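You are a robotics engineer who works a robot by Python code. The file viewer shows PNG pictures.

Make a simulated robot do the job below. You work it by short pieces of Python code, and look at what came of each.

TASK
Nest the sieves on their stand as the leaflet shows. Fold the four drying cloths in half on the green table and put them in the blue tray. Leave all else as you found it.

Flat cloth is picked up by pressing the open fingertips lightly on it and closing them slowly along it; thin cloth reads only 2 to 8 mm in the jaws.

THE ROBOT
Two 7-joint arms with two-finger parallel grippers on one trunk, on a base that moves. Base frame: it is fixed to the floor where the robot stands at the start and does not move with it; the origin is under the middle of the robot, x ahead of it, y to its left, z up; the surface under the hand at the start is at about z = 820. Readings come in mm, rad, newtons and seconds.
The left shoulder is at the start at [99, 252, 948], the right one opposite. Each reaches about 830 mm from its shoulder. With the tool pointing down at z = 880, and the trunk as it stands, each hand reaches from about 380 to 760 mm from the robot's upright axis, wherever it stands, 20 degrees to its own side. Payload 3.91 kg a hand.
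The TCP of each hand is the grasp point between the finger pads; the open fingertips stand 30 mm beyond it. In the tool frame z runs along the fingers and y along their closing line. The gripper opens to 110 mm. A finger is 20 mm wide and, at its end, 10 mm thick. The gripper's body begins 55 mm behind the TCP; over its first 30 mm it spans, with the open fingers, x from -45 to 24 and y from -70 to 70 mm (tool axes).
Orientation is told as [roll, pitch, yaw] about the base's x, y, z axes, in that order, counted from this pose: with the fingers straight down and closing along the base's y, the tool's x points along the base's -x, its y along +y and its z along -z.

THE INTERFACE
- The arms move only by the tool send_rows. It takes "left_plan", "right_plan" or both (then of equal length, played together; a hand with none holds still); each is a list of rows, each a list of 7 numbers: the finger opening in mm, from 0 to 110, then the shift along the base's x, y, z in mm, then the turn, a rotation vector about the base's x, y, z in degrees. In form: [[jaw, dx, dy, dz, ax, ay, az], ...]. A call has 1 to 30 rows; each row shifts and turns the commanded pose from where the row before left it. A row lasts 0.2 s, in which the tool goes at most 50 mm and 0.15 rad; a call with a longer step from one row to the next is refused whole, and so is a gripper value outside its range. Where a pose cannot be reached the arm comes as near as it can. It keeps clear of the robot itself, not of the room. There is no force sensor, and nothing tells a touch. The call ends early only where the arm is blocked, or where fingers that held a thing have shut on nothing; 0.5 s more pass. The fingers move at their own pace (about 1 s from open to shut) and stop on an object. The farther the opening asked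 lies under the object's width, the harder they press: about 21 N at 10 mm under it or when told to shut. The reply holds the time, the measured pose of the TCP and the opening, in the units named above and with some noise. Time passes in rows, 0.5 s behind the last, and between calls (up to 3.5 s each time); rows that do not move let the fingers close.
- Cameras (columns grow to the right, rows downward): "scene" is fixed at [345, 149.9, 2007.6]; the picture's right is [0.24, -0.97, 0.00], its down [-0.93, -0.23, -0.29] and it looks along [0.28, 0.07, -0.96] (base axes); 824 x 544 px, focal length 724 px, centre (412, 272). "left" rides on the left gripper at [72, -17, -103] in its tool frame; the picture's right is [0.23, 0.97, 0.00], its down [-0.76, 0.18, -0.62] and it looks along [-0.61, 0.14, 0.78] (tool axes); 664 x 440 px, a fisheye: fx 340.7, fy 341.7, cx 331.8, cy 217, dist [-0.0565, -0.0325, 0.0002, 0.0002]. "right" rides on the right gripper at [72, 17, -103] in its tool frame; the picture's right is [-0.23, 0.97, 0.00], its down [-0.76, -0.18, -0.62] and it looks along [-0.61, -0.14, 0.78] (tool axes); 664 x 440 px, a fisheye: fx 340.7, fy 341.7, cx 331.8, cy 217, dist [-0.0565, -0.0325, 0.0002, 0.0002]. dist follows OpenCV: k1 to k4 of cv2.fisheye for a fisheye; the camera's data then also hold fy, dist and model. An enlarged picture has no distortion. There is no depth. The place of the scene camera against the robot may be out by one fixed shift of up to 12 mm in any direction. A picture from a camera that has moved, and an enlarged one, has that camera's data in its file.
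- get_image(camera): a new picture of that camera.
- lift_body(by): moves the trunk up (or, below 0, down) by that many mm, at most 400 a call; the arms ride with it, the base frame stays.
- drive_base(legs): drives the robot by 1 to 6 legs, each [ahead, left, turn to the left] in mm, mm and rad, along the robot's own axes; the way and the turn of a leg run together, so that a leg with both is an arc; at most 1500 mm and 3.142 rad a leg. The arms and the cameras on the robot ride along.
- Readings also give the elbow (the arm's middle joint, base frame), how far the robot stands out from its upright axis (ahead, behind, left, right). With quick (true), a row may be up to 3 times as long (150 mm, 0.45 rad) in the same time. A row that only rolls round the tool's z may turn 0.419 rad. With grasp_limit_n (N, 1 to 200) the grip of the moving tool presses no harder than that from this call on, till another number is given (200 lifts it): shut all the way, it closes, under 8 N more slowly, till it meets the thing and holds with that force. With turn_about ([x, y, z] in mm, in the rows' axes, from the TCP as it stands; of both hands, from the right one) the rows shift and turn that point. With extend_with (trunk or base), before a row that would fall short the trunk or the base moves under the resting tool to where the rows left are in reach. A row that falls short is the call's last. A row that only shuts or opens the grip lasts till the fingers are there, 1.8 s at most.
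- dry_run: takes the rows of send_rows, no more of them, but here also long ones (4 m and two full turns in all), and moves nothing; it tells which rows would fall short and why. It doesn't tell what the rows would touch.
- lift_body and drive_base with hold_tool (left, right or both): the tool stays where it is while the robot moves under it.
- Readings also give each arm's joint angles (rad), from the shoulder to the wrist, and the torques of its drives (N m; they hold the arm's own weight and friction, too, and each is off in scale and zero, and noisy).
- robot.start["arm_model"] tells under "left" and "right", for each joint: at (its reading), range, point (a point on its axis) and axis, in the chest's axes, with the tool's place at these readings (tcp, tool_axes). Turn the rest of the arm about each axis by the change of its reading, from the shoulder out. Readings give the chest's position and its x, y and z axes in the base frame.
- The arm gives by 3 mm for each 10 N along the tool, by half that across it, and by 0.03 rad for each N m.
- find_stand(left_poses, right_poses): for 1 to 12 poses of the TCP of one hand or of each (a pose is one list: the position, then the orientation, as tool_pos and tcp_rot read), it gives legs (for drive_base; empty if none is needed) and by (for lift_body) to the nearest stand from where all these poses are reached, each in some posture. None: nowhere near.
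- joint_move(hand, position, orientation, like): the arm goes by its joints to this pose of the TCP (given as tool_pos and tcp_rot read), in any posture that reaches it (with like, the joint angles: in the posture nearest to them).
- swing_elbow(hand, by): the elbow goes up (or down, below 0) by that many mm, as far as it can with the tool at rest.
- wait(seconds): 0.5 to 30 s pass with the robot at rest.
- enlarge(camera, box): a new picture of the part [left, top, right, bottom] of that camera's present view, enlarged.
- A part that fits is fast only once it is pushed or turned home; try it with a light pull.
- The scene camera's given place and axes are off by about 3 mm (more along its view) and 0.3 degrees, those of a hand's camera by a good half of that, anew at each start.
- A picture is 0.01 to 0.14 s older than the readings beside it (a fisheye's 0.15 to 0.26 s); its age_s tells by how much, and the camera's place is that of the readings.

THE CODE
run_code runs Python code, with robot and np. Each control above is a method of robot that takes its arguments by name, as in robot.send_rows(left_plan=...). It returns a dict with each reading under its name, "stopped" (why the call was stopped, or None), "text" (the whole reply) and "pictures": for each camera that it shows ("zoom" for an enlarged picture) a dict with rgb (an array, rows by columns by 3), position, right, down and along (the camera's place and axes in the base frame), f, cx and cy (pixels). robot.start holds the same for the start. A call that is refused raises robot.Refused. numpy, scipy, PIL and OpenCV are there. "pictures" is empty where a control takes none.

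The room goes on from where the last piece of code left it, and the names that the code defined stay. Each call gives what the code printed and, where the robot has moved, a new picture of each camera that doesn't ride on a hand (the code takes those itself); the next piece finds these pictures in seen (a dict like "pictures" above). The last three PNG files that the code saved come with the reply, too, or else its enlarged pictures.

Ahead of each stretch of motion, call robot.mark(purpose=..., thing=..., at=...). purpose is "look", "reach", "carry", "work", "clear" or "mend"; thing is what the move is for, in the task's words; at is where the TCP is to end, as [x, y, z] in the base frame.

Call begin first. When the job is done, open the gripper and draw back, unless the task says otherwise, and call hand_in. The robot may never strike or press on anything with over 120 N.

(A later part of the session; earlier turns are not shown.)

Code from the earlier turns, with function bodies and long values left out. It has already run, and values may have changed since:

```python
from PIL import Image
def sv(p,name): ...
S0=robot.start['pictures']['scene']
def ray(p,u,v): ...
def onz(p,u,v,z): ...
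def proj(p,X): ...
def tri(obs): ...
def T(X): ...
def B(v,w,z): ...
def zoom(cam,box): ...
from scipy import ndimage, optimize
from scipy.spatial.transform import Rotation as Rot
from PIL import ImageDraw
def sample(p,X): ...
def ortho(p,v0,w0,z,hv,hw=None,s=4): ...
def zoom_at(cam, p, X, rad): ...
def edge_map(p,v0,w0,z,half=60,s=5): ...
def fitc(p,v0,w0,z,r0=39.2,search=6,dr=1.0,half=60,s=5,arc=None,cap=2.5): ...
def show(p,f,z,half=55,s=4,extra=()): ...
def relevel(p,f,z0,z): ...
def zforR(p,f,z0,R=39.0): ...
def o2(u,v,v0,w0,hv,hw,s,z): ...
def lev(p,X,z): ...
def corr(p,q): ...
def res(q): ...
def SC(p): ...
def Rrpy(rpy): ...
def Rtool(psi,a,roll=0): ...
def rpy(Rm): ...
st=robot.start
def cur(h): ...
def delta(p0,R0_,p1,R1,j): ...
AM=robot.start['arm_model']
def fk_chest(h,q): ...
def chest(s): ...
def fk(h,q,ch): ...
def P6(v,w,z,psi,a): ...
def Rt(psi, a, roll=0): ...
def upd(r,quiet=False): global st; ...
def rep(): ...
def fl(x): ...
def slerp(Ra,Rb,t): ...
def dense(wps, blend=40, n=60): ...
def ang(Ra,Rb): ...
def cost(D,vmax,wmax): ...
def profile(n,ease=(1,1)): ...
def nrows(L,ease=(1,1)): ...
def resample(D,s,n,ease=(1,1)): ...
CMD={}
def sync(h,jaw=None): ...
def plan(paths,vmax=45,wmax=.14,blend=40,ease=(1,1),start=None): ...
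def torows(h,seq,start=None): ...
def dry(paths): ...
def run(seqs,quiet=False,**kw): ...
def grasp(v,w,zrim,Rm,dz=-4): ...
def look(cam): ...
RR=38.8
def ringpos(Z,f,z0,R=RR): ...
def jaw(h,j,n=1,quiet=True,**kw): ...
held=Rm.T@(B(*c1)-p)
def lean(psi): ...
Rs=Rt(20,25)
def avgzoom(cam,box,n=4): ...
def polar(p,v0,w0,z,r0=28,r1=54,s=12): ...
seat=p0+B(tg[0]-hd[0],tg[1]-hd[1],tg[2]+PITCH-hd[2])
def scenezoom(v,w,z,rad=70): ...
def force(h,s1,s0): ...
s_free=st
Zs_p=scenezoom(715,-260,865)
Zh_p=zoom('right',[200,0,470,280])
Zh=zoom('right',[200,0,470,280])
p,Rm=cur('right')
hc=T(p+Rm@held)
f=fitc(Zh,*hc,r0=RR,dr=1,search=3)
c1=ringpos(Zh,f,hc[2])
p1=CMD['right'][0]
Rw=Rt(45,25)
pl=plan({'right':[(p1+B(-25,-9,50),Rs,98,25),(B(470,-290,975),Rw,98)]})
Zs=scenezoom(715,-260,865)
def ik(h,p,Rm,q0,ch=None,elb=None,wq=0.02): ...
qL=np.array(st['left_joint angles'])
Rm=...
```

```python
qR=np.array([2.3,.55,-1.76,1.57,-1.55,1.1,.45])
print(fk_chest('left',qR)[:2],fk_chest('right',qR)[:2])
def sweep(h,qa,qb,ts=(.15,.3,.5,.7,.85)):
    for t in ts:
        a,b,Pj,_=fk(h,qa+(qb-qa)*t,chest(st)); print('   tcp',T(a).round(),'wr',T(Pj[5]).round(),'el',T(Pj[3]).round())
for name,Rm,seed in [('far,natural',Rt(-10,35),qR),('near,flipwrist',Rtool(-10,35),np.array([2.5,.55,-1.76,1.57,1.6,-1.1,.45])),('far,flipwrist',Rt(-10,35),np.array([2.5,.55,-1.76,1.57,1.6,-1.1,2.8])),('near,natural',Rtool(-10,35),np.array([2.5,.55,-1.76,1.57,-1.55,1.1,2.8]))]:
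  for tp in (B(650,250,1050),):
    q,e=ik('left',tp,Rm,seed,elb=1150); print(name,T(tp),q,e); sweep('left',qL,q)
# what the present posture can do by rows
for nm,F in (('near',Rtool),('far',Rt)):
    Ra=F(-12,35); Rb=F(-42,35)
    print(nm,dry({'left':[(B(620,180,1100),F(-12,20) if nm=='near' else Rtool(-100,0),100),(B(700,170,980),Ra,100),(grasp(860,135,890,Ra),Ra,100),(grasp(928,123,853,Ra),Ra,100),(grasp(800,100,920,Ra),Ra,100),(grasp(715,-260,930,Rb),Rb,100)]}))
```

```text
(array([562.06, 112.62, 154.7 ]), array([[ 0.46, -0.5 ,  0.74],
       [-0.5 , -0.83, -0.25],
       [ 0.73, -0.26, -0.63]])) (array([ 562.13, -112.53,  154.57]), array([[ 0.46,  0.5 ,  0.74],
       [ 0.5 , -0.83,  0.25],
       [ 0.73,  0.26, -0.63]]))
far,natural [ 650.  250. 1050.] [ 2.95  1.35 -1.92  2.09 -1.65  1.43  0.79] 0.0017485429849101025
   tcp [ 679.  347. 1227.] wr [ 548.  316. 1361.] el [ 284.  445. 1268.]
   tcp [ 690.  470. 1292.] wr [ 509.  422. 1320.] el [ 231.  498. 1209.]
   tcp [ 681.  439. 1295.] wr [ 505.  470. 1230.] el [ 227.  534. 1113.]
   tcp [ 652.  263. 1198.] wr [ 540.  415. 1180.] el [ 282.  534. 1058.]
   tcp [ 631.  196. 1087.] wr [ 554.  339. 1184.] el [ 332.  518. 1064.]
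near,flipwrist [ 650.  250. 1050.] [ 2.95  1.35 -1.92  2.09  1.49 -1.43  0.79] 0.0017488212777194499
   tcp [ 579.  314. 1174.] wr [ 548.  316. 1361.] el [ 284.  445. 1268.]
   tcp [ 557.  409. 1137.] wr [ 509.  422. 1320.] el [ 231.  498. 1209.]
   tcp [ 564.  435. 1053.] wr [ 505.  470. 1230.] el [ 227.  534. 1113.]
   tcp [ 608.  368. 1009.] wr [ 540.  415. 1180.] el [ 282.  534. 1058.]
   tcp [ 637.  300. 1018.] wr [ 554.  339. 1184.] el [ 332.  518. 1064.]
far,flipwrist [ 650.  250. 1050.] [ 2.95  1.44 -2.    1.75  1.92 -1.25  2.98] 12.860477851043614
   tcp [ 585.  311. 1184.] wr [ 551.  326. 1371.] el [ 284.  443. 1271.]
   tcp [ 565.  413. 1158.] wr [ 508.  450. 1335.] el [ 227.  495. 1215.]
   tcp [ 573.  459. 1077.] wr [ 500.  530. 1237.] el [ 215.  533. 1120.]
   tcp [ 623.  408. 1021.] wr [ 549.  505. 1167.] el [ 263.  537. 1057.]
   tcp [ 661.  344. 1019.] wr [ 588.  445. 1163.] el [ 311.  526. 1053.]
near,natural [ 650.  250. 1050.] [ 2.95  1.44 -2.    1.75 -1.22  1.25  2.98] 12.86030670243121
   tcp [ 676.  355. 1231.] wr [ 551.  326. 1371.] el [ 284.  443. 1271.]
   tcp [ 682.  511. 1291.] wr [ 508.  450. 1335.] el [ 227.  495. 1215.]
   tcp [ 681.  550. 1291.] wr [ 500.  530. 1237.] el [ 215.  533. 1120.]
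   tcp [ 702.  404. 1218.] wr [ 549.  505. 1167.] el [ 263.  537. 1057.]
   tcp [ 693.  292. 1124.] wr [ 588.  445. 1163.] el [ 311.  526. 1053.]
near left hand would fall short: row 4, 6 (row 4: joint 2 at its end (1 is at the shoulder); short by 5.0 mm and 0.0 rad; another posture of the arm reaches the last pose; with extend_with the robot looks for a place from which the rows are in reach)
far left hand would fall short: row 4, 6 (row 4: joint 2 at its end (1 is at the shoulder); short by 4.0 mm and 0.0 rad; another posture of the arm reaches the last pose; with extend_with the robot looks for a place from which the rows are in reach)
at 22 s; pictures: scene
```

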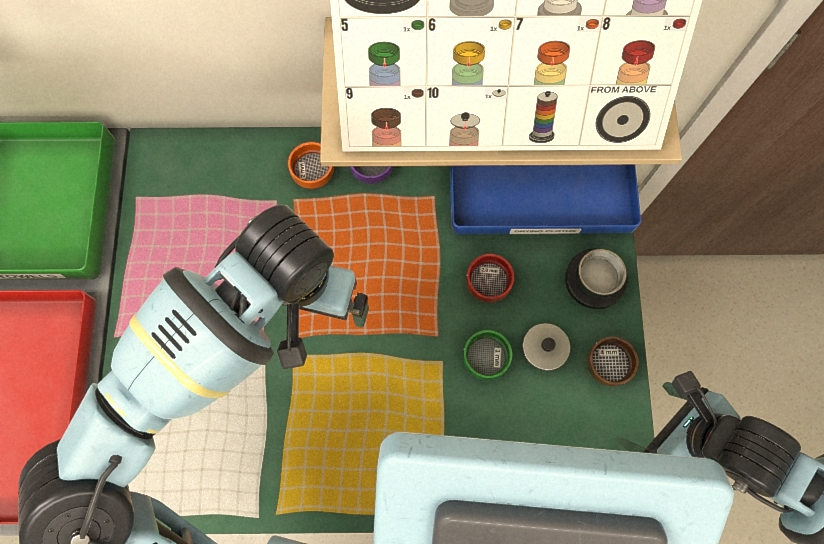

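```python
Rl=Rt(-14,35)
best=[]
for tp in (B(620,300,1100),B(660,330,1100),B(640,380,1150),B(600,260,1080)):
    for el in (950,1030):
        q,e=ik('left',tp,Rl,qR,elb=el)
        p0=cur('left')[0]; d=(tp-p0)/np.linalg.norm(tp-p0); dev=0; zmin=9999; vmax=0
        for t in np.linspace(0,1,21):
            a,b,Pj,_=fk('left',qL+(q-qL)*t,chest(st)); s_=np.clip((a-p0)@d,0,np.linalg.norm(tp-p0)); dev=max(dev,np.linalg.norm(a-p0-s_*d)); zmin=min(zmin,a[2],Pj[3][2]); vmax=max(vmax,T(a)[0])
        print(T(tp),q,round(e,3),'dev',round(dev),zmin.round(),vmax.round())
tp=B(640,330,1120); q,e=ik('left',tp,Rl,qR,elb=1030); print(q,e); sweep('left',qL,q)
gpl=grasp(928,123,853.5,Rl)
robot.mark(purpose='reach',thing='purple sieve',at=fl(gpl))
try:
    r=upd(robot.joint_move(hand='left',position=fl(tp),orientation=fl(rpy(Rl)),like=fl(q))); sync('left'); print(r['text'][:300])
except robot.Refused as ex: print('refused',ex)
```

```text
[ 620.  300. 1100.] [ 1.64  1.2  -0.17  2.03 -1.75  1.99  0.54] 0.004 dev 293 1010.0 729.0
[ 620.  300. 1100.] [ 1.73  1.31 -0.33  2.03 -1.68  1.87  0.56] 0.0 dev 292 1032.0 727.0
[ 660.  330. 1100.] [ 1.64  1.14 -0.15  1.87 -1.87  1.99  0.36] 0.003 dev 308 1002.0 733.0
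[ 660.  330. 1100.] [ 1.76  1.29 -0.39  1.87 -1.74  1.83  0.4 ] 0.0 dev 303 1032.0 731.0
[ 640.  380. 1150.] [ 1.89  1.29 -0.33  1.73 -1.73  1.99  0.27] 0.006 dev 306 1045.0 722.0
[ 640.  380. 1150.] [ 1.89  1.29 -0.33  1.73 -1.73  1.99  0.27] 0.001 dev 306 1045.0 722.0
[ 600.  260. 1080.] [ 1.63  1.17 -0.2   2.18 -1.74  1.99  0.7 ] 0.004 dev 267 1002.0 729.0
[ 600.  260. 1080.] [ 1.75  1.3  -0.41  2.18 -1.66  1.84  0.72] 0.0 dev 270 1032.0 725.0
[ 1.78  1.26 -0.31  1.89 -1.73  1.93  0.42] 3.849060499856246e-05
   tcp [ 706.  278. 1245.] wr [ 561.  276. 1368.] el [ 319.  436. 1263.]
   tcp [ 720.  349. 1369.] wr [ 531.  357. 1358.] el [ 285.  482. 1220.]
   tcp [ 639.  327. 1419.] wr [ 509.  423. 1319.] el [ 274.  520. 1145.]
   tcp [ 595.  262. 1290.] wr [ 514.  434. 1280.] el [ 303.  527. 1075.]
   tcp [ 616.  271. 1168.] wr [ 527.  407. 1267.] el [ 345.  513. 1041.]
left tcp [ 640.14  330.09 1120.  ] jaw 110.0 elb [ 274.33  500.76 1192.9 ] q [ 0.84  2.01  0.13  1.89 -1.24  1.22  0.36]
right tcp [ 469.88 -290.07  974.5 ] jaw 98.3 elb [ 215.54 -581.82 1119.  ] q [ 2.52  0.99 -1.66  2.2  -1.36  1.21  0.19]
t 28.4 base [74.8, 1.2, 0.001] chest [ 133.45  -33.13 1056.6 ] bow 33.2 out [510.0, 320.0, 630.0, 580.0] [-307.0, 207.0]
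clock: 28.4
left_tool_pos: [542.1, 474.2, 1120.0]
left_tcp_rot: [0.0, 0.613, 3.14]
left_gripper_width: 110.0
left_joint angles: [0.841, 2.007, 0.127, 1.89, -1.241, 1.215, 0.363]
left_joint torques: [5.48, 12.23, 6.94, -3.74, -0.22, -0.28, 0.06]
left_elbow: [146.0, 552.0, 1192.9]
right_tool_pos: [525
at 28 s; pictures: scene
```

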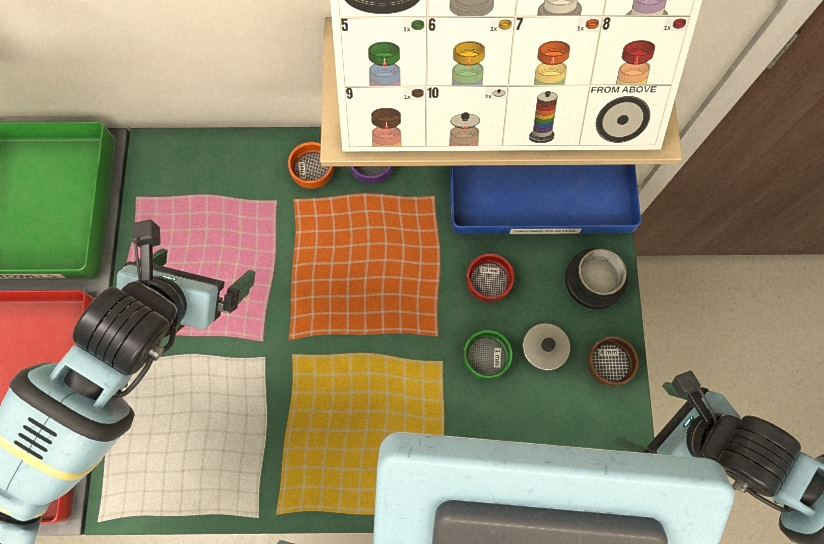

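```python
Rb=Rt(-42,35)
print(dry({'left':[(B(700,170,980),Rl,100),(grasp(860,135,890,Rl),Rl,100),(grasp(928,123,853,Rl),Rl,100),(grasp(800,100,920,Rl),Rl,100),(grasp(715,-260,930,Rb),Rb,100)]}))
qL=np.array(st['left_joint angles'])
for tp in (B(680,260,1040),B(700,230,1010),B(660,300,1080)):
    for el in (1000,1080):
        q,e=ik('left',tp,Rl,np.array([2.,1,-.8,1.9,-1.7,1.6,.5]),elb=el); print(T(tp),q,round(e,3)); sweep('left',qL,q,(.25,.5,.75))
```

```text
left hand would fall short: row 3, 5 (row 3: joint 2 at its end (1 is at the shoulder); short by 5.0 mm and 0.0 rad; another posture of the arm reaches the last pose; with extend_with the robot looks for a place from which the rows are in reach)
[ 680.  260. 1040.] [ 1.65  1.17 -0.44  1.98 -1.89  1.76  0.56] 0.0
   tcp [ 638.  361. 1083.] wr [ 534.  388. 1240.] el [ 282.  524. 1125.]
   tcp [ 647.  355. 1050.] wr [ 546.  384. 1208.] el [ 313.  525. 1064.]
   tcp [ 664.  318. 1033.] wr [ 564.  348. 1191.] el [ 360.  505. 1020.]
[ 680.  260. 1040.] [ 2.43  1.36 -1.41  1.98 -1.7   1.45  0.63] 0.0
   tcp [ 633.  378. 1078.] wr [ 527.  409. 1232.] el [ 261.  527. 1129.]
   tcp [ 644.  365. 1037.] wr [ 542.  405. 1192.] el [ 286.  532. 1076.]
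   tcp [ 664.  314. 1023.] wr [ 565.  356. 1179.] el [ 333.  518. 1056.]
[ 700.  230. 1010.] [ 1.7   1.14 -0.62  1.97 -1.94  1.65  0.62] 0.0
   tcp [ 643.  364. 1073.] wr [ 540.  391. 1230.] el [ 283.  525. 1122.]
   tcp [ 658.  352. 1028.] wr [ 559.  382. 1187.] el [ 316.  524. 1059.]
   tcp [ 681.  303. 1005.] wr [ 582.  334. 1164.] el [ 368.  500. 1015.]
[ 700.  230. 1010.] [ 2.4   1.28 -1.49  1.97 -1.77  1.37  0.7 ] 0.0
   tcp [ 640.  377. 1066.] wr [ 534.  409. 1221.] el [ 266.  528. 1124.]
   tcp [ 657.  355. 1016.] wr [ 557.  398. 1171.] el [ 297.  529. 1069.]
   tcp [682. 293. 996.] wr [ 584.  337. 1153.] el [ 351.  511. 1051.]
[ 660.  300. 1080.] [ 1.62  1.16 -0.23  1.95 -1.85  1.91  0.46] 0.0
   tcp [ 633.  361. 1098.] wr [ 528.  388. 1254.] el [ 282.  524. 1126.]
   tcp [ 637.  364. 1077.] wr [ 534.  392. 1234.] el [ 312.  525. 1066.]
   tcp [ 648.  341. 1069.] wr [ 546.  370. 1226.] el [ 358.  506. 1022.]
[ 660.  300. 1080.] [ 2.46  1.42 -1.3   1.95 -1.62  1.56  0.52] 0.0
   tcp [ 627.  381. 1092.] wr [ 519.  411. 1246.] el [ 257.  527. 1133.]
   tcp [ 631.  379. 1063.] wr [ 528.  417. 1217.] el [ 275.  533. 1082.]
   tcp [ 647.  343. 1057.] wr [ 546.  383. 1212.] el [ 317.  524. 1061.]
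at 28 s; pictures: scene
```

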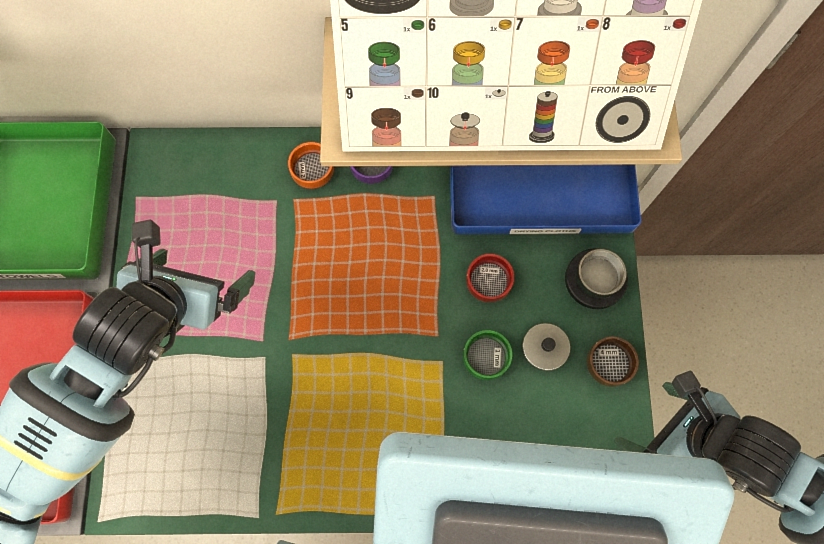

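```python
tp=B(715,215,985); q,e=ik('left',tp,Rl,np.array([2.,1,-.8,1.9,-1.7,1.6,.5]),elb=1050); print(q,e); sweep('left',qL,q,(.25,.5,.75))
r=upd(robot.joint_move(hand='left',position=fl(tp),orientation=fl(rpy(Rl)),like=fl(q))); sync('left')
print(dry({'left':[(grasp(860,135,890,Rl),Rl,100),(grasp(928,123,853,Rl),Rl,100),(grasp(800,100,920,Rl),Rl,100),(grasp(715,-260,930,Rb),Rb,100),(grasp(715,-260,890,Rb),Rb,100),(grasp(715,-260,1060,Rb),Rb,100)]}))
P=look('left'); sv(P,'z1.png'); sv(zoom('left',[0,0,664,440]),'z2.png')
```

```text
[ 2.1   1.22 -1.22  1.94 -1.87  1.4   0.71] 1.91111306157861e-05
   tcp [ 646.  374. 1062.] wr [ 540.  404. 1218.] el [ 274.  526. 1123.]
   tcp [ 666.  355. 1007.] wr [ 566.  392. 1164.] el [ 307.  527. 1065.]
   tcp [693. 292. 979.] wr [ 596.  330. 1138.] el [ 362.  505. 1037.]
left tcp [715.48 214.92 984.7 ] jaw 110.0 elb [ 422.31  465.99 1044.1 ] q [ 2.05  1.21 -1.16  1.94 -1.88  1.42  0.7 ]
right tcp [ 470.  -290.   974.4] jaw 98.3 elb [ 215.66 -581.74 1118.1 ] q [ 2.52  0.99 -1.66  2.2  -1.36  1.21  0.19]
t 31.7 base [74.8, 1.2, 0.001] chest [ 133.47  -33.03 1056.6 ] bow 33.2 out [600.0, 320.0, 630.0, 580.0] [-307.0, 207.0]
every row is in reach
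at 32 s; pictures: scene, z1.png, z2.png
```

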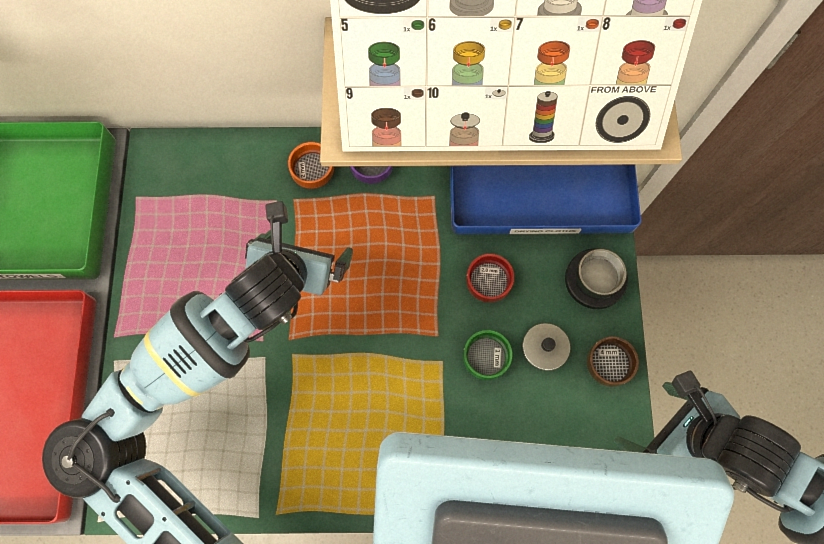

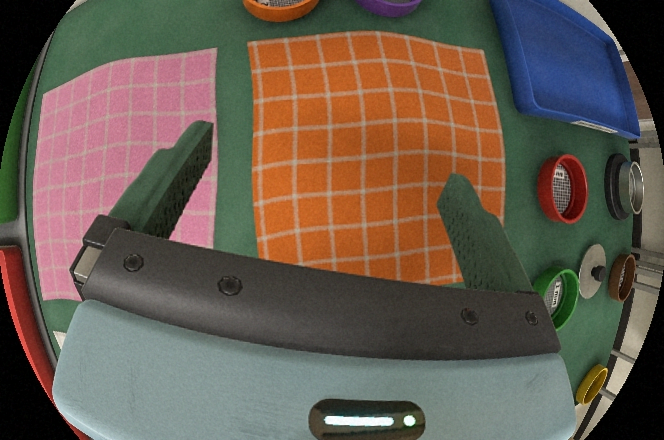

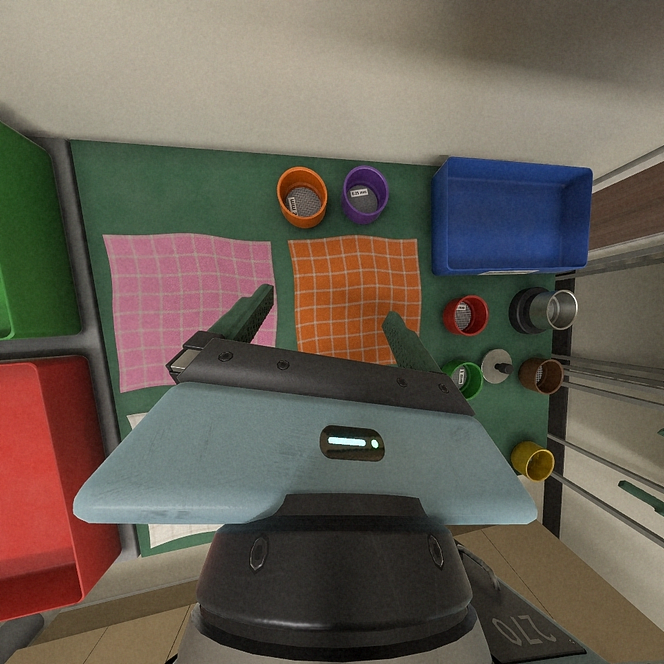

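```python
ZT=zoom('left',[0,0,664,440]); ZT2=zoom('left',[470,0,664,160])
gpl=grasp(928,123,853.5,Rl); pre=gpl-32*lean(-14)+[0,0,27]
pl=plan({'left':[(B(770,172,915),Rl,100,45),(pre,Rl,94)]},vmax=40); print(dry(pl)); run(pl)
def meas(cam,c,search=7,R=RR,rad=52,arc=None,dr=1.5,P=None,gain=None):
    P=P or look(cam); Z=zoom_at(cam,P,B(*c),rad)
    if gain: Z=dict(Z); Z['rgb']=np.clip(Z['rgb'].astype(np.float32)*gain,1,255)
    f=fitc(Z,c[0],c[1],c[2],r0=R,dr=dr,search=search,arc=arc); c1=ringpos(Z,f,c[2],R)
    f2=fitc(Z,*c1,r0=R*35.75/38.8,dr=.33,search=.8,arc=arc); c2=ringpos(Z,f2,c1[2],R*35.75/38.8)
    print('fit',f,'->',c1,'| inner',c2,f2[3:])
    return c1,c2,show(Z,f,c[2]),Z
c1,c2,im,Z=meas('left',(928,123,853.5)); Image.fromarray(im).save('z2.png'); sv(look('left'),'z1.png')
```

```text
every row is in reach
left tcp [887.71 132.43 889.2 ] jaw 94.6 elb [ 522.89  322.94 1011.1 ] q [ 2.    0.68 -1.27  1.13 -2.02  1.14  0.45]
right tcp [ 470.  -290.   974.6] jaw 98.3 elb [ 216.44 -581.94 1117.9 ] q [ 2.52  0.99 -1.65  2.2  -1.36  1.21  0.19]
t 33.8 base [74.8, 1.2, 0.001] chest [ 133.57  -33.06 1055.3 ] bow 33.3 out [780.0, 320.0, 510.0, 580.0] [-307.0, 207.0]
left err [-0.34 -0.54 -0.41] rot [ 0.23 -0.01 -0.34]
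fit [929.68 126.74  37.4    0.97   1.     0.05] -> [931.08 125.92 847.44] | inner [931.15 125.92 847.32] [0.54 0.53 0.05]
at 34 s; pictures: scene, z2.png, z1.png
```

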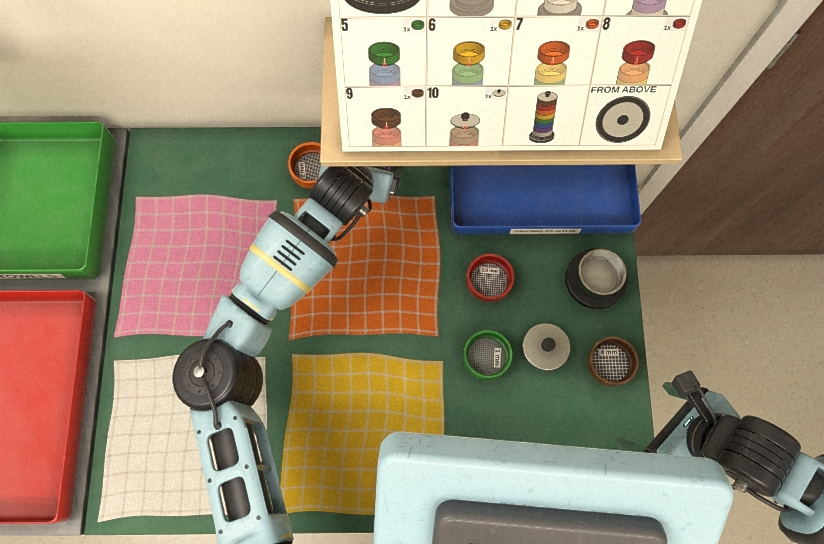

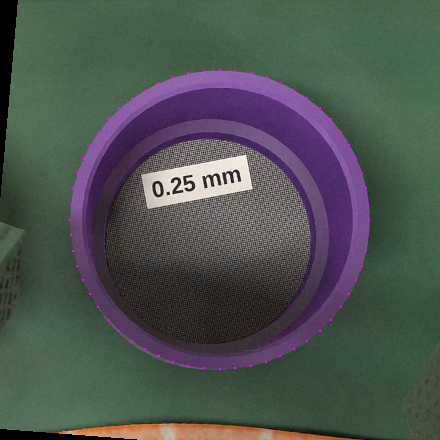

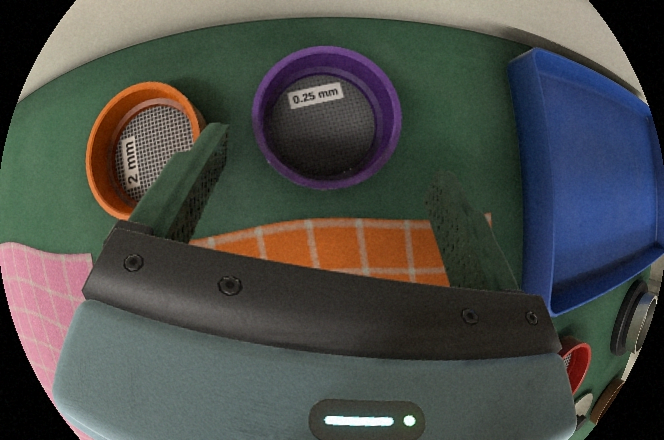

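```python
def tips(h):
    Z=zoom(h,[160,90,520,260]); p,Rm=cur(h); j=st[h+'_gripper_width']/2
    im=Image.fromarray(np.clip(Z['rgb']*1.8,0,255).astype(np.uint8)).resize((1328,1328),Image.LANCZOS); d=ImageDraw.Draw(im)
    for sy in (-1,1):
        for x,y,z in [(10,j,30),(-10,j,30),(10,j+10,30),(10,j,0),(-10,j,0)]:
            u,v=proj(Z,p+Rm@[x,sy*y,z])[0]*2; d.ellipse([u-3,v-3,u+3,v+3],fill=(255,0,0))
    return np.array(im)[300:950]
Image.fromarray(np.vstack([tips('left'),tips('right')])).save('z1.png')
```

```text
at 34 s; pictures: z1.png
```

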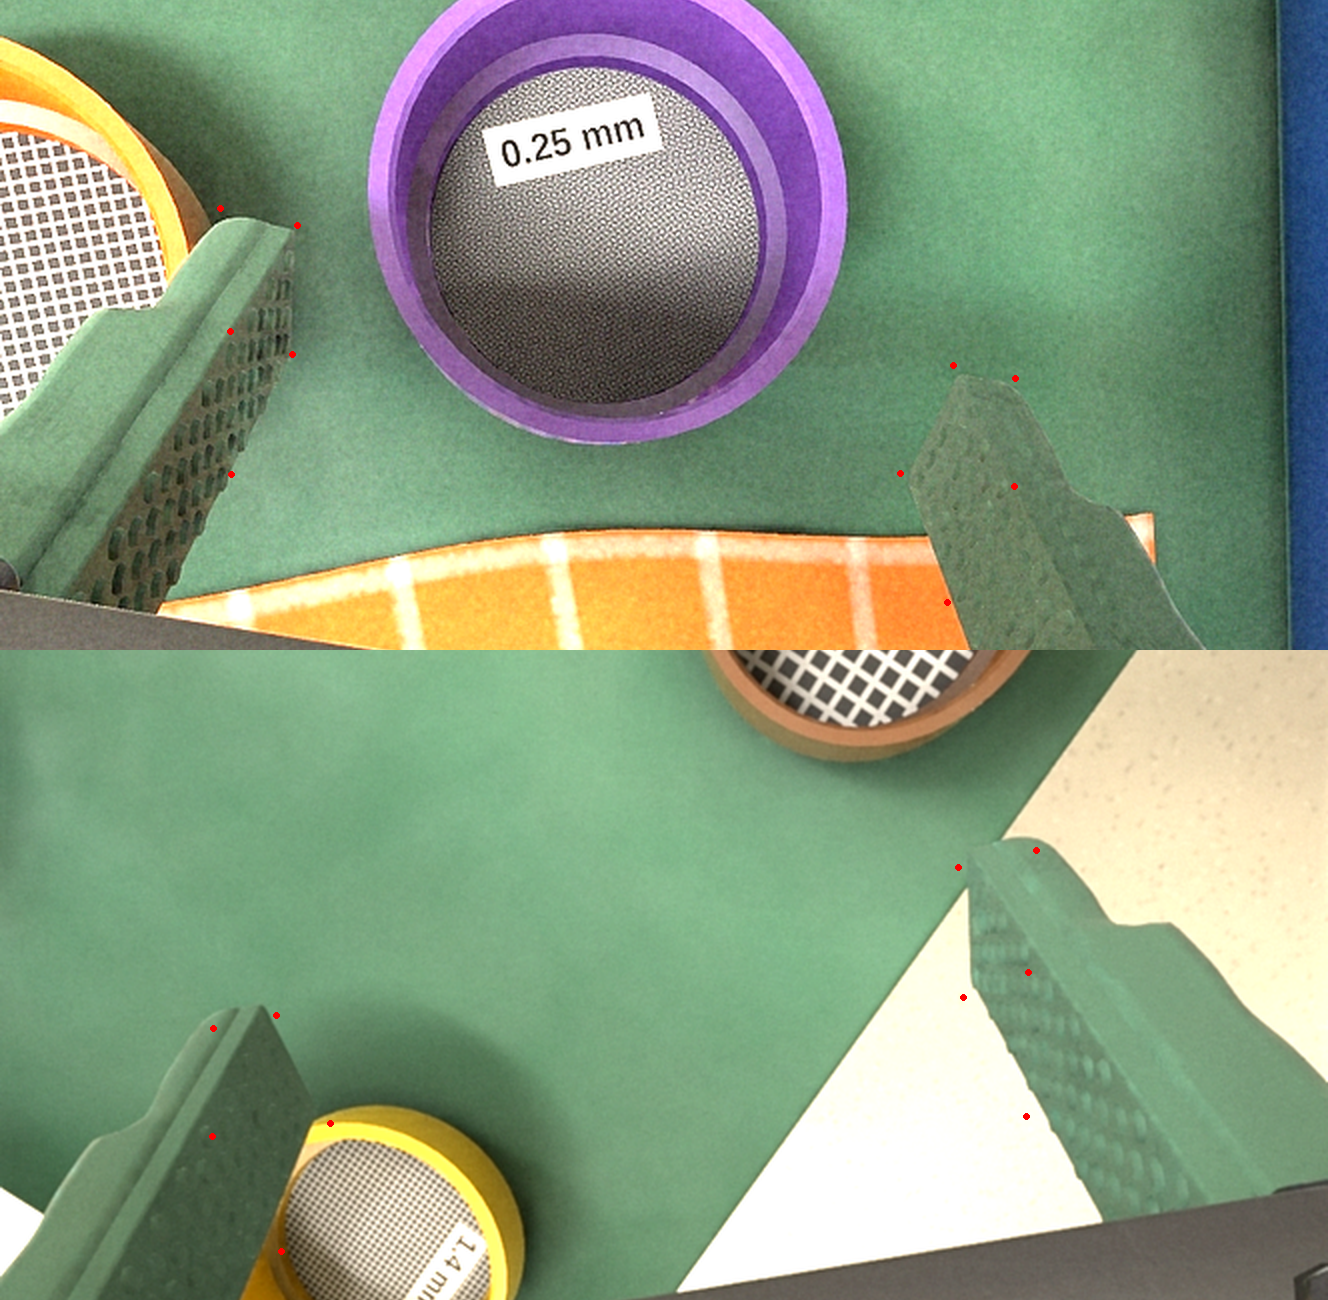

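```python
PITCH=23.8
def heldfit(h,heldguess):
    Z=zoom(h,[200,0,470,280]); p,Rm=cur(h); hc=T(p+Rm@heldguess)
    f=fitc(Z,*hc,r0=RR,dr=1.3,search=3.2); c=ringpos(Z,f,hc[2]); f2=fitc(Z,*c,r0=RR,dr=.33,search=.8); c=ringpos(Z,f2,c[2])
    # ring centre in the camera's own axes (free of pose noise)
    d=B(*c)-Z['position']; cc=np.array([d@Z['right'],d@Z['down'],d@Z['along']])
    print('held',c,f2[3:],'in tool',Rm.T@(B(*c)-p),'in cam',cc)
    return c,Rm.T@(B(*c)-p),Z,show(Z,f2,c[2])
gpl=grasp(*c1,Rl,dz=-3.5)
robot.mark(purpose='reach',thing='purple sieve',at=fl(gpl))
run(plan({'left':[(gpl-8*lean(-14)+[0,0,11],Rl,93,10),(gpl,Rl,93)]},vmax=22),quiet=True)
jaw('left',62,quiet=False)
p,Rm=cur('left'); c,held,Zg,im1=heldfit('left',Rm.T@(B(*c1)-p))
assert 74<st['left_gripper_width']<80
psi=-42; Rb=Rt(psi,35); tgt=np.array([715,-259.6,871.])
robot.mark(purpose='carry',thing='purple sieve',at=fl(grasp(tgt[0],tgt[1],tgt[2]+PITCH,Rb)))
prep=grasp(tgt[0],tgt[1],tgt[2]+58,Rb)-55*lean(psi)
pl=plan({'left':[(gpl+B(-20,0,24),Rl,62,15),(B(830,112,886),Rt(-17,35),62,30),(B(730,40,925),Rt(-27,35),62,60),(prep,Rb,62)]},vmax=42); print(dry(pl)); run(pl)
hd,held,Z,im2=heldfit('left',held)
ft=fitc(Z,*tgt,r0=RR,dr=1.7,search=9,arc=(psi-115,psi+115)); tg=ringpos(Z,ft,tgt[2]); print('target',ft,tg)
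ft2=fitc(Z,*tg,r0=35.75,dr=.33,search=.8,arc=(psi-115,psi+115)); print(ft2,ringpos(Z,ft2,tg[2],35.75))
sv(Z,'z1.png'); Image.fromarray(np.hstack([im1,im2,show(Z,ft,tgt[2])])).save('z2.png')
```

```text
left tcp [922.52 128.65 857.6 ] jaw 77.1 elb [ 534.15  280.19 1002.  ] q [ 1.98  0.55 -1.26  0.84 -2.    1.04  0.3 ]
right tcp [ 470.  -290.   974.5] jaw 98.3 elb [ 216.44 -581.94 1117.9 ] q [ 2.52  0.99 -1.65  2.2  -1.36  1.21  0.19]
t 35.8 base [74.8, 1.2, 0.001] chest [ 133.59  -32.96 1055.3 ] bow 33.3 out [820.0, 320.0, 470.0, 580.0] [-307.0, 207.0]
left err [0.35 0.51 0.55] rot [ 0.14 -0.18 -0.29]
held [929.79 126.45 846.14] [0.78 0.91 0.05] in tool [-0.4   0.36 13.74] in cam [  0.46 -14.   137.94]
every row is in reach
left tcp [ 667.03 -217.3   938.3 ] jaw 76.8 elb [ 539.62  154.08 1031.2 ] q [ 2.08  0.17 -1.33  1.46 -2.09  1.35  0.78]
right tcp [ 469.95 -290.19  974.4 ] jaw 98.3 elb [ 215.52 -581.91 1119.2 ] q [ 2.52  0.99 -1.66  2.2  -1.36  1.21  0.19]
t 39.0 base [74.8, 1.2, 0.001] chest [ 133.33  -33.2  1056.8 ] bow 33.2 out [670.0, 310.0, 350.0, 580.0] [-307.0, 207.0]
left err [-0.28 -0.65  0.19] rot [0.27 0.11 0.01]
held [ 672.95 -222.84  926.38] [0.79 0.91 0.05] in tool [-0.14  0.2  14.42] in cam [  0.52 -14.35 138.34]
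target [ 712.73 -260.97   38.07    0.94    0.94    0.04] [ 713.37 -262.03  867.32]
[ 713.41 -262.05   35.75    0.65    0.81    0.05] [ 713.42 -262.05  867.31]
at 39 s; pictures: scene, z1.png, z2.png
```

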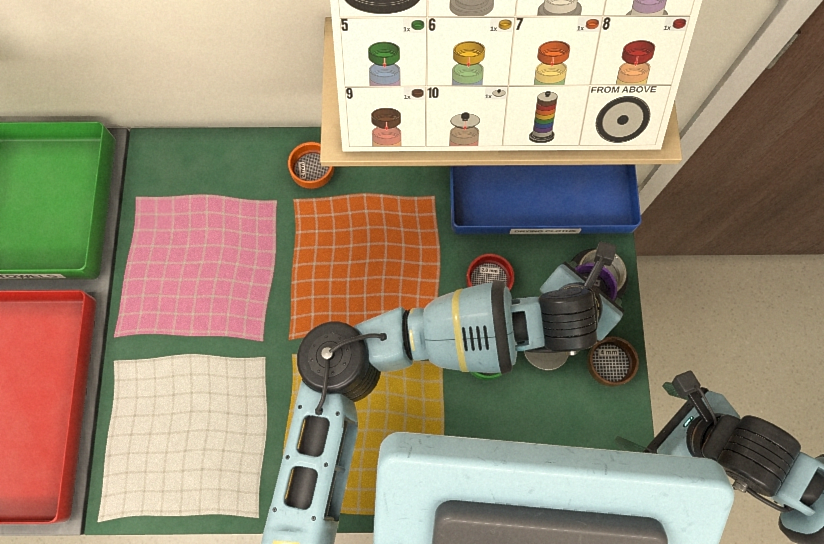

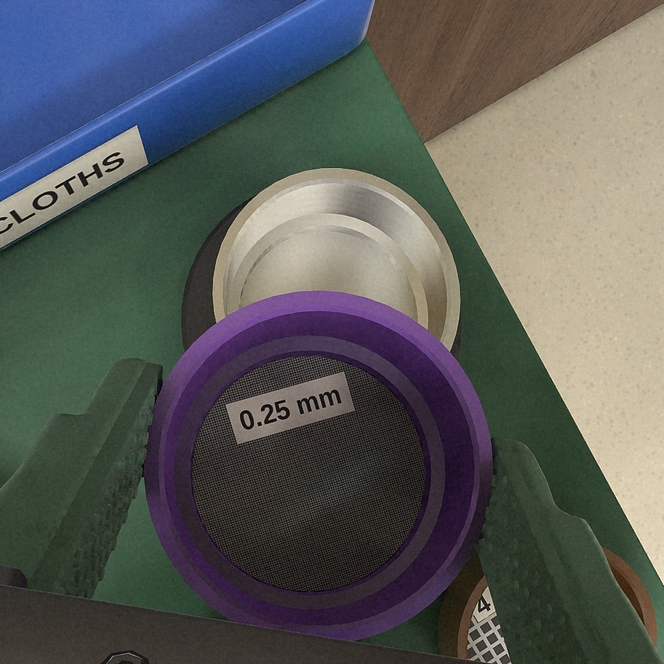

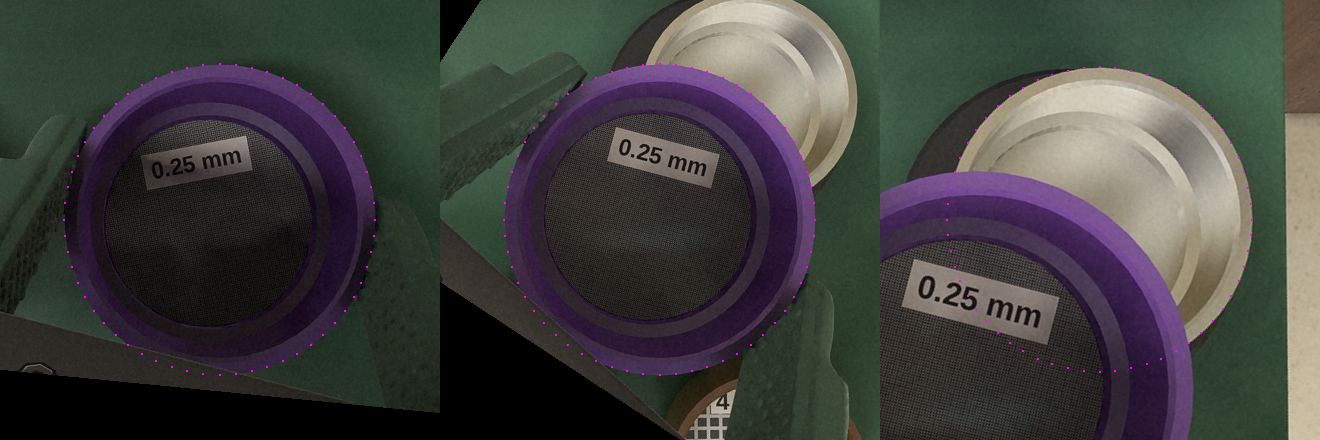

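```python
def meshvec(Z,c):
    # direction from the rim's centre to the mesh circle's centre, in camera axes
    o=T(Z['position']); k=(o[2]-c[2])/(o[2]-c[2]+28); g=o[:2]+(c[:2]-o[:2])*k
    Ze=dict(Z); Ze['rgb']=ndimage.gaussian_filter(Z['rgb'].astype(np.float32),(1,1,0))
    f=fitc(Ze,g[0],g[1],c[2],r0=25.9,dr=.7,search=2)
    d=B(f[0],f[1],c[2])-B(*c); return np.array([d@Z['right'],d@Z['down']]),f[2:]
print(meshvec(Zg,c),meshvec(Z,hd))
def goseat(h,hd,tg,Rm,hover=13):
    seat=CMD[h][0]+B(tg[0]-hd[0],tg[1]-hd[1],tg[2]+PITCH-hd[2]); print('seat',T(seat))
    run(plan({h:[(seat+[0,0,30],Rm,62,15),(seat+[0,0,hover],Rm,62)]},vmax=25))
    return seat
Zs0=scenezoom(715,-260,880)
seat=goseat('left',hd,tg,Rb)
Zs=scenezoom(715,-260,890); sv(Zs,'z1.png')
print(fitc(Zs,715,-260,872+PITCH+13,r0=RR,dr=0,search=4))
sv(zoom('right',[200,0,664,200]),'z2.png')
```

```text
(array([-2.94,  1.03]), array([25.89,  0.76,  0.97,  0.08])) (array([-2.28,  0.7 ]), array([26.58,  0.77,  0.99,  0.11]))
seat [ 707.73 -255.85  902.85]
left tcp [ 708.18 -256.23  916.4 ] jaw 76.8 elb [ 527.51  104.33 1026.  ] q [ 2.07  0.02 -1.34  1.13 -2.09  1.24  0.63]
right tcp [ 470.09 -290.02  974.5 ] jaw 98.3 elb [ 215.52 -581.91 1119.2 ] q [ 2.52  0.99 -1.66  2.2  -1.36  1.21  0.19]
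t 40.2 base [74.8, 1.2, 0.001] chest [ 133.38  -33.01 1056.8 ] bow 33.2 out [720.0, 310.0, 310.0, 580.0] [-307.0, 207.0]
left err [ 0.45 -0.38  0.55] rot [ 0.13  0.05 -0.06]
[ 713.91 -264.43   38.8     0.35    0.43    0.05]
at 40 s; pictures: scene, z1.png, z2.png
```

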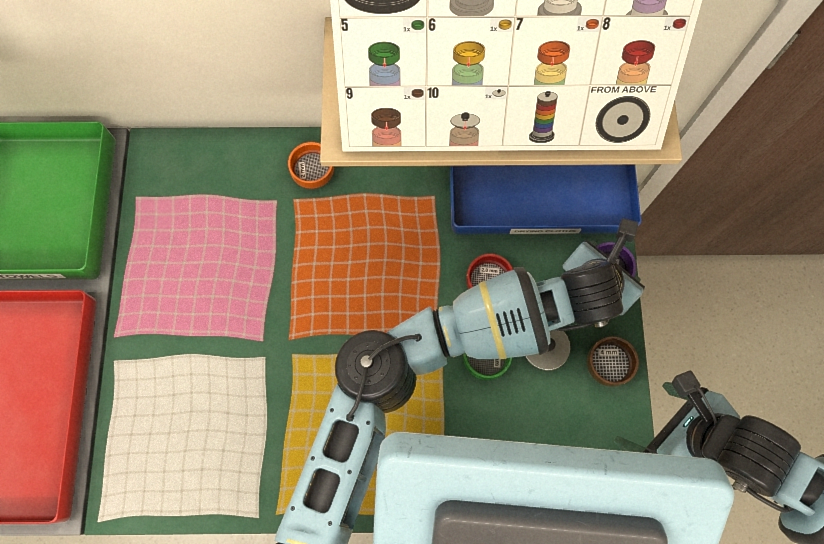

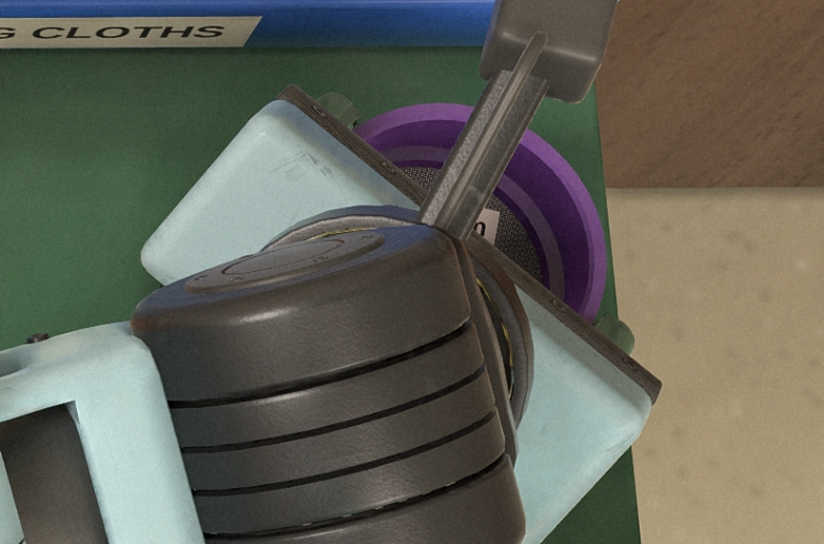

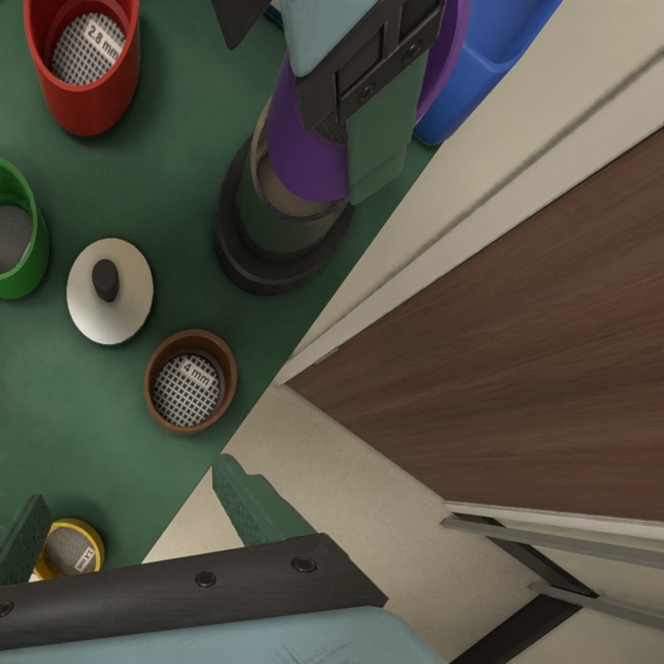

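```python
zz=872+PITCH+13.4
f=fitc(Zs,715,-260,zz,r0=RR,dr=0,search=8,arc=(-95,30)); print(f)
f=fitc(Zs,715,-260,zz,r0=RR,dr=1.5,search=8,arc=(-95,30)); print(f)
im=show(Zs,f,zz,s=7,extra=[(714.5,-259.5,RR,(255,255,0))])
hd2,held2,Zh,im2=heldfit('left',held)
Image.fromarray(im).save('z1.png'); sv(Zh,'z2.png')
ZRs=zoom('right',[380,0,520,90]); sv(ZRs,'z3.png')
```

```text
[ 713.76 -264.29   38.8     0.82    0.85    0.04]
[ 713.73 -264.26   38.83    0.82    0.85    0.04]
held [ 714.16 -261.63  904.83] [0.78 0.92 0.05] in tool [-0.01  0.02 14.1 ] in cam [  0.53 -14.38 138.31]
at 40 s; pictures: z1.png, z2.png, z3.png
```

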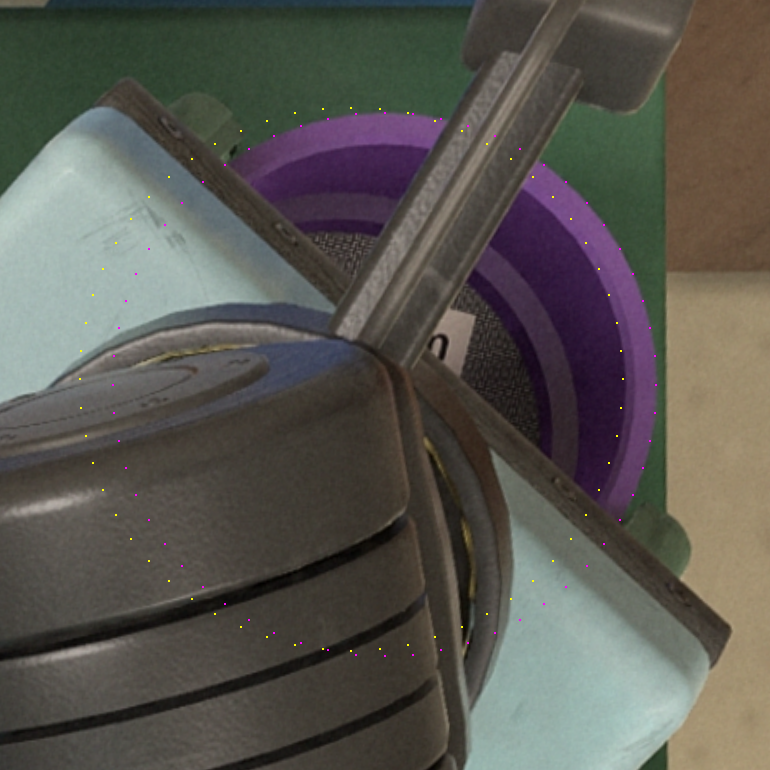

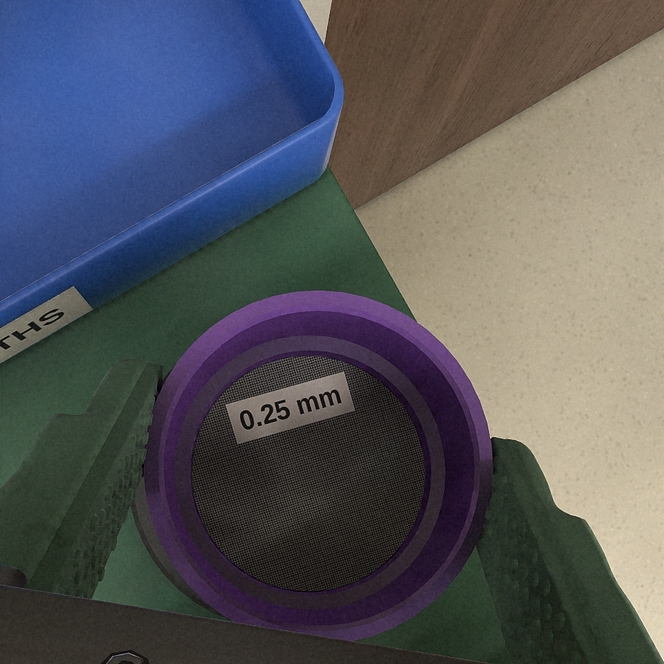

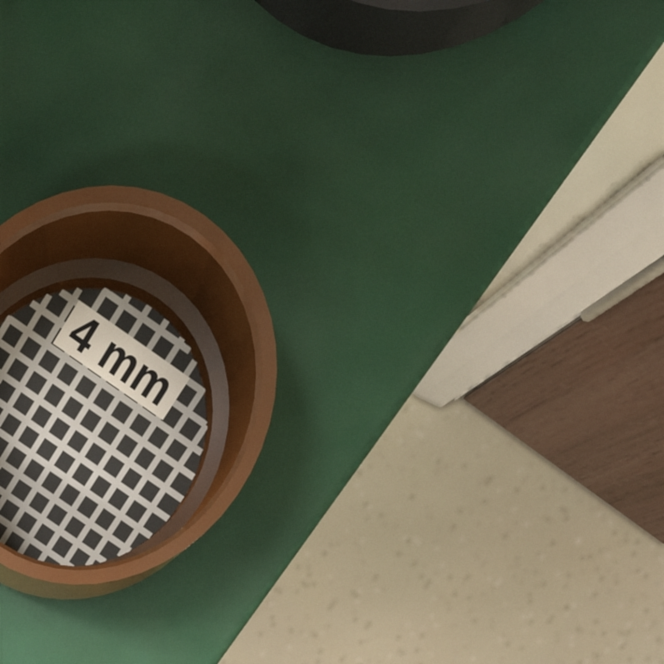

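```python
fa=fitc(Zs0,714.5,-259.5,872,r0=RR,dr=0,search=5,arc=(-95,30)); print('pan before',fa)
zp=872+59.06
fb=fitc(Zs0,674,-220.3,zp,r0=RR,dr=0,search=7,arc=(-100,20)); print('purple before',fb)
Image.fromarray(np.hstack([show(Zs0,fa,872,s=5),show(Zs0,fb,zp,s=5)])).save('z1.png')
a=ortho(Z,760,-260,815,100,100,s=3); b=ortho(Zh,760,-260,815,100,100,s=3)
Image.fromarray(np.hstack([a,b])).save('z2.png')
print(T(Z['position']),T(Zh['position']))
ZRs=zoom('right',[200,0,664,200])
Image.fromarray(np.hstack([np.clip(ortho(ZRs,715,-260,z,70,s=4)*1.5,0,255).astype(np.uint8) for z in (874,887)])).save('z3.png')
```

```text
pan before [ 714.55 -259.42   38.8     0.64    0.63    0.04]
purple before [ 672.06 -224.3    38.8     0.78    0.85    0.05]
[ 679.18 -205.27 1064.2 ] [ 720.43 -243.81 1042.6 ]
at 40 s; pictures: z1.png, z2.png, z3.png
```

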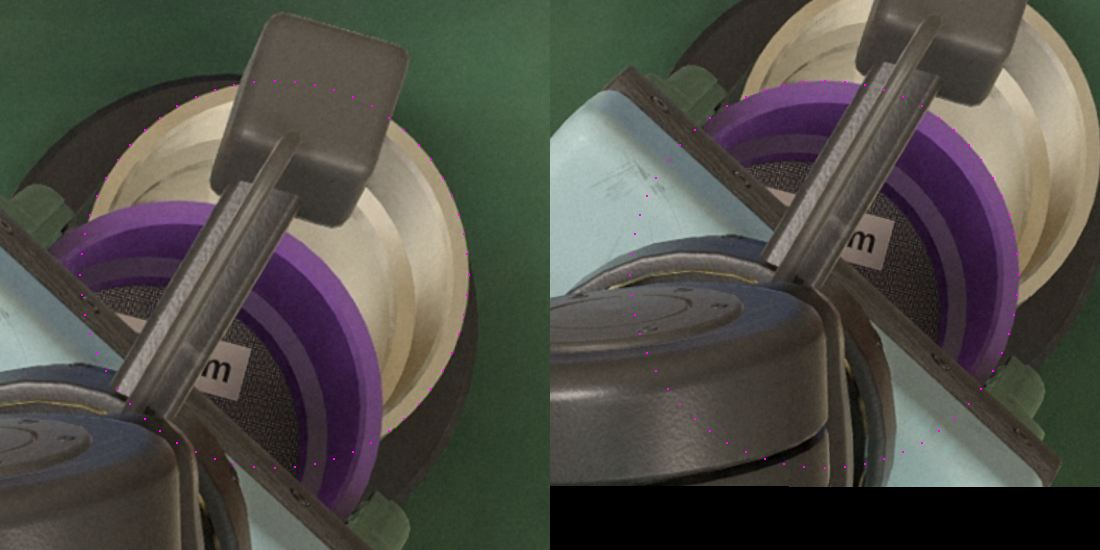

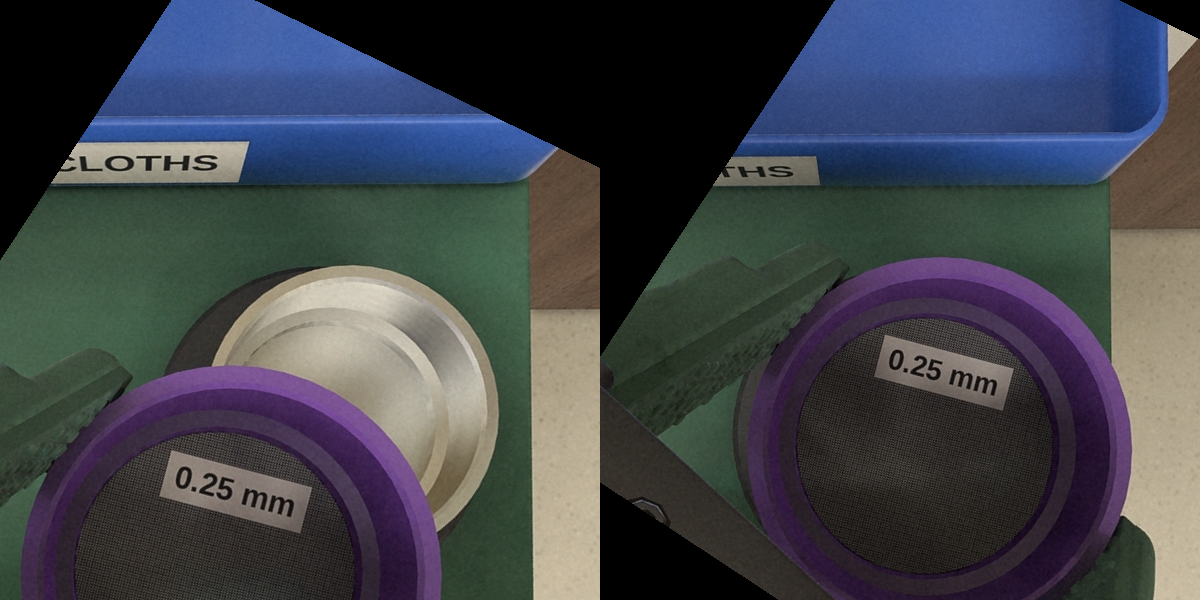

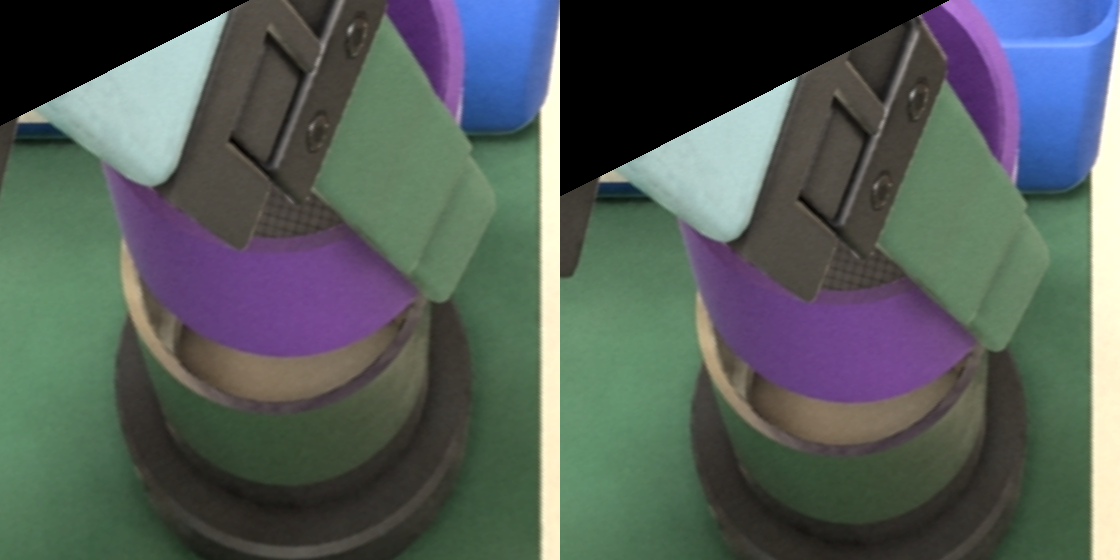

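```python
ZW=zoom('left',[0,0,664,440]); PL=look('left')
for k in ('right','down','along'): print(k,T(ZW[k]),T(Z[k]),T(Zh[k]),T(PL[k]))
print(Z['f'],Z['cx'],Z['cy'],Zh['f'],Zh['cx'],Zh['cy'])
sv(ZW,'z1.png')
Image.fromarray(np.hstack([ortho(ZW,700,-100,815,320,280,s=1.3),ortho(SC(S0),700,-100,821,320,280,s=1.3)])).save('z2.png')
print(st['chest axes'],st['left_joint torques'])
```

```text
right [-0.51 -0.85  0.13] [-0.51 -0.85  0.13] [-0.51 -0.85  0.13] [-0.51 -0.85  0.13]
down [-0.85  0.53  0.07] [-0.85  0.53  0.08] [-0.85  0.53  0.07] [-0.85  0.53  0.07]
along [-0.13 -0.07 -0.99] [-0.13 -0.07 -0.99] [-0.13 -0.07 -0.99] [-0.13 -0.07 -0.99]
626.9 322.2 536.4 626.9 322.2 536.4
[[0.8365, 0.0, -0.5479], [0.0, 1.0, 0.0], [0.5479, 0.0, 0.8365]] [20.24, -0.58, 7.37, 1.36, -0.39, -0.37, 0.08]
at 40 s; pictures: z1.png, z2.png
```

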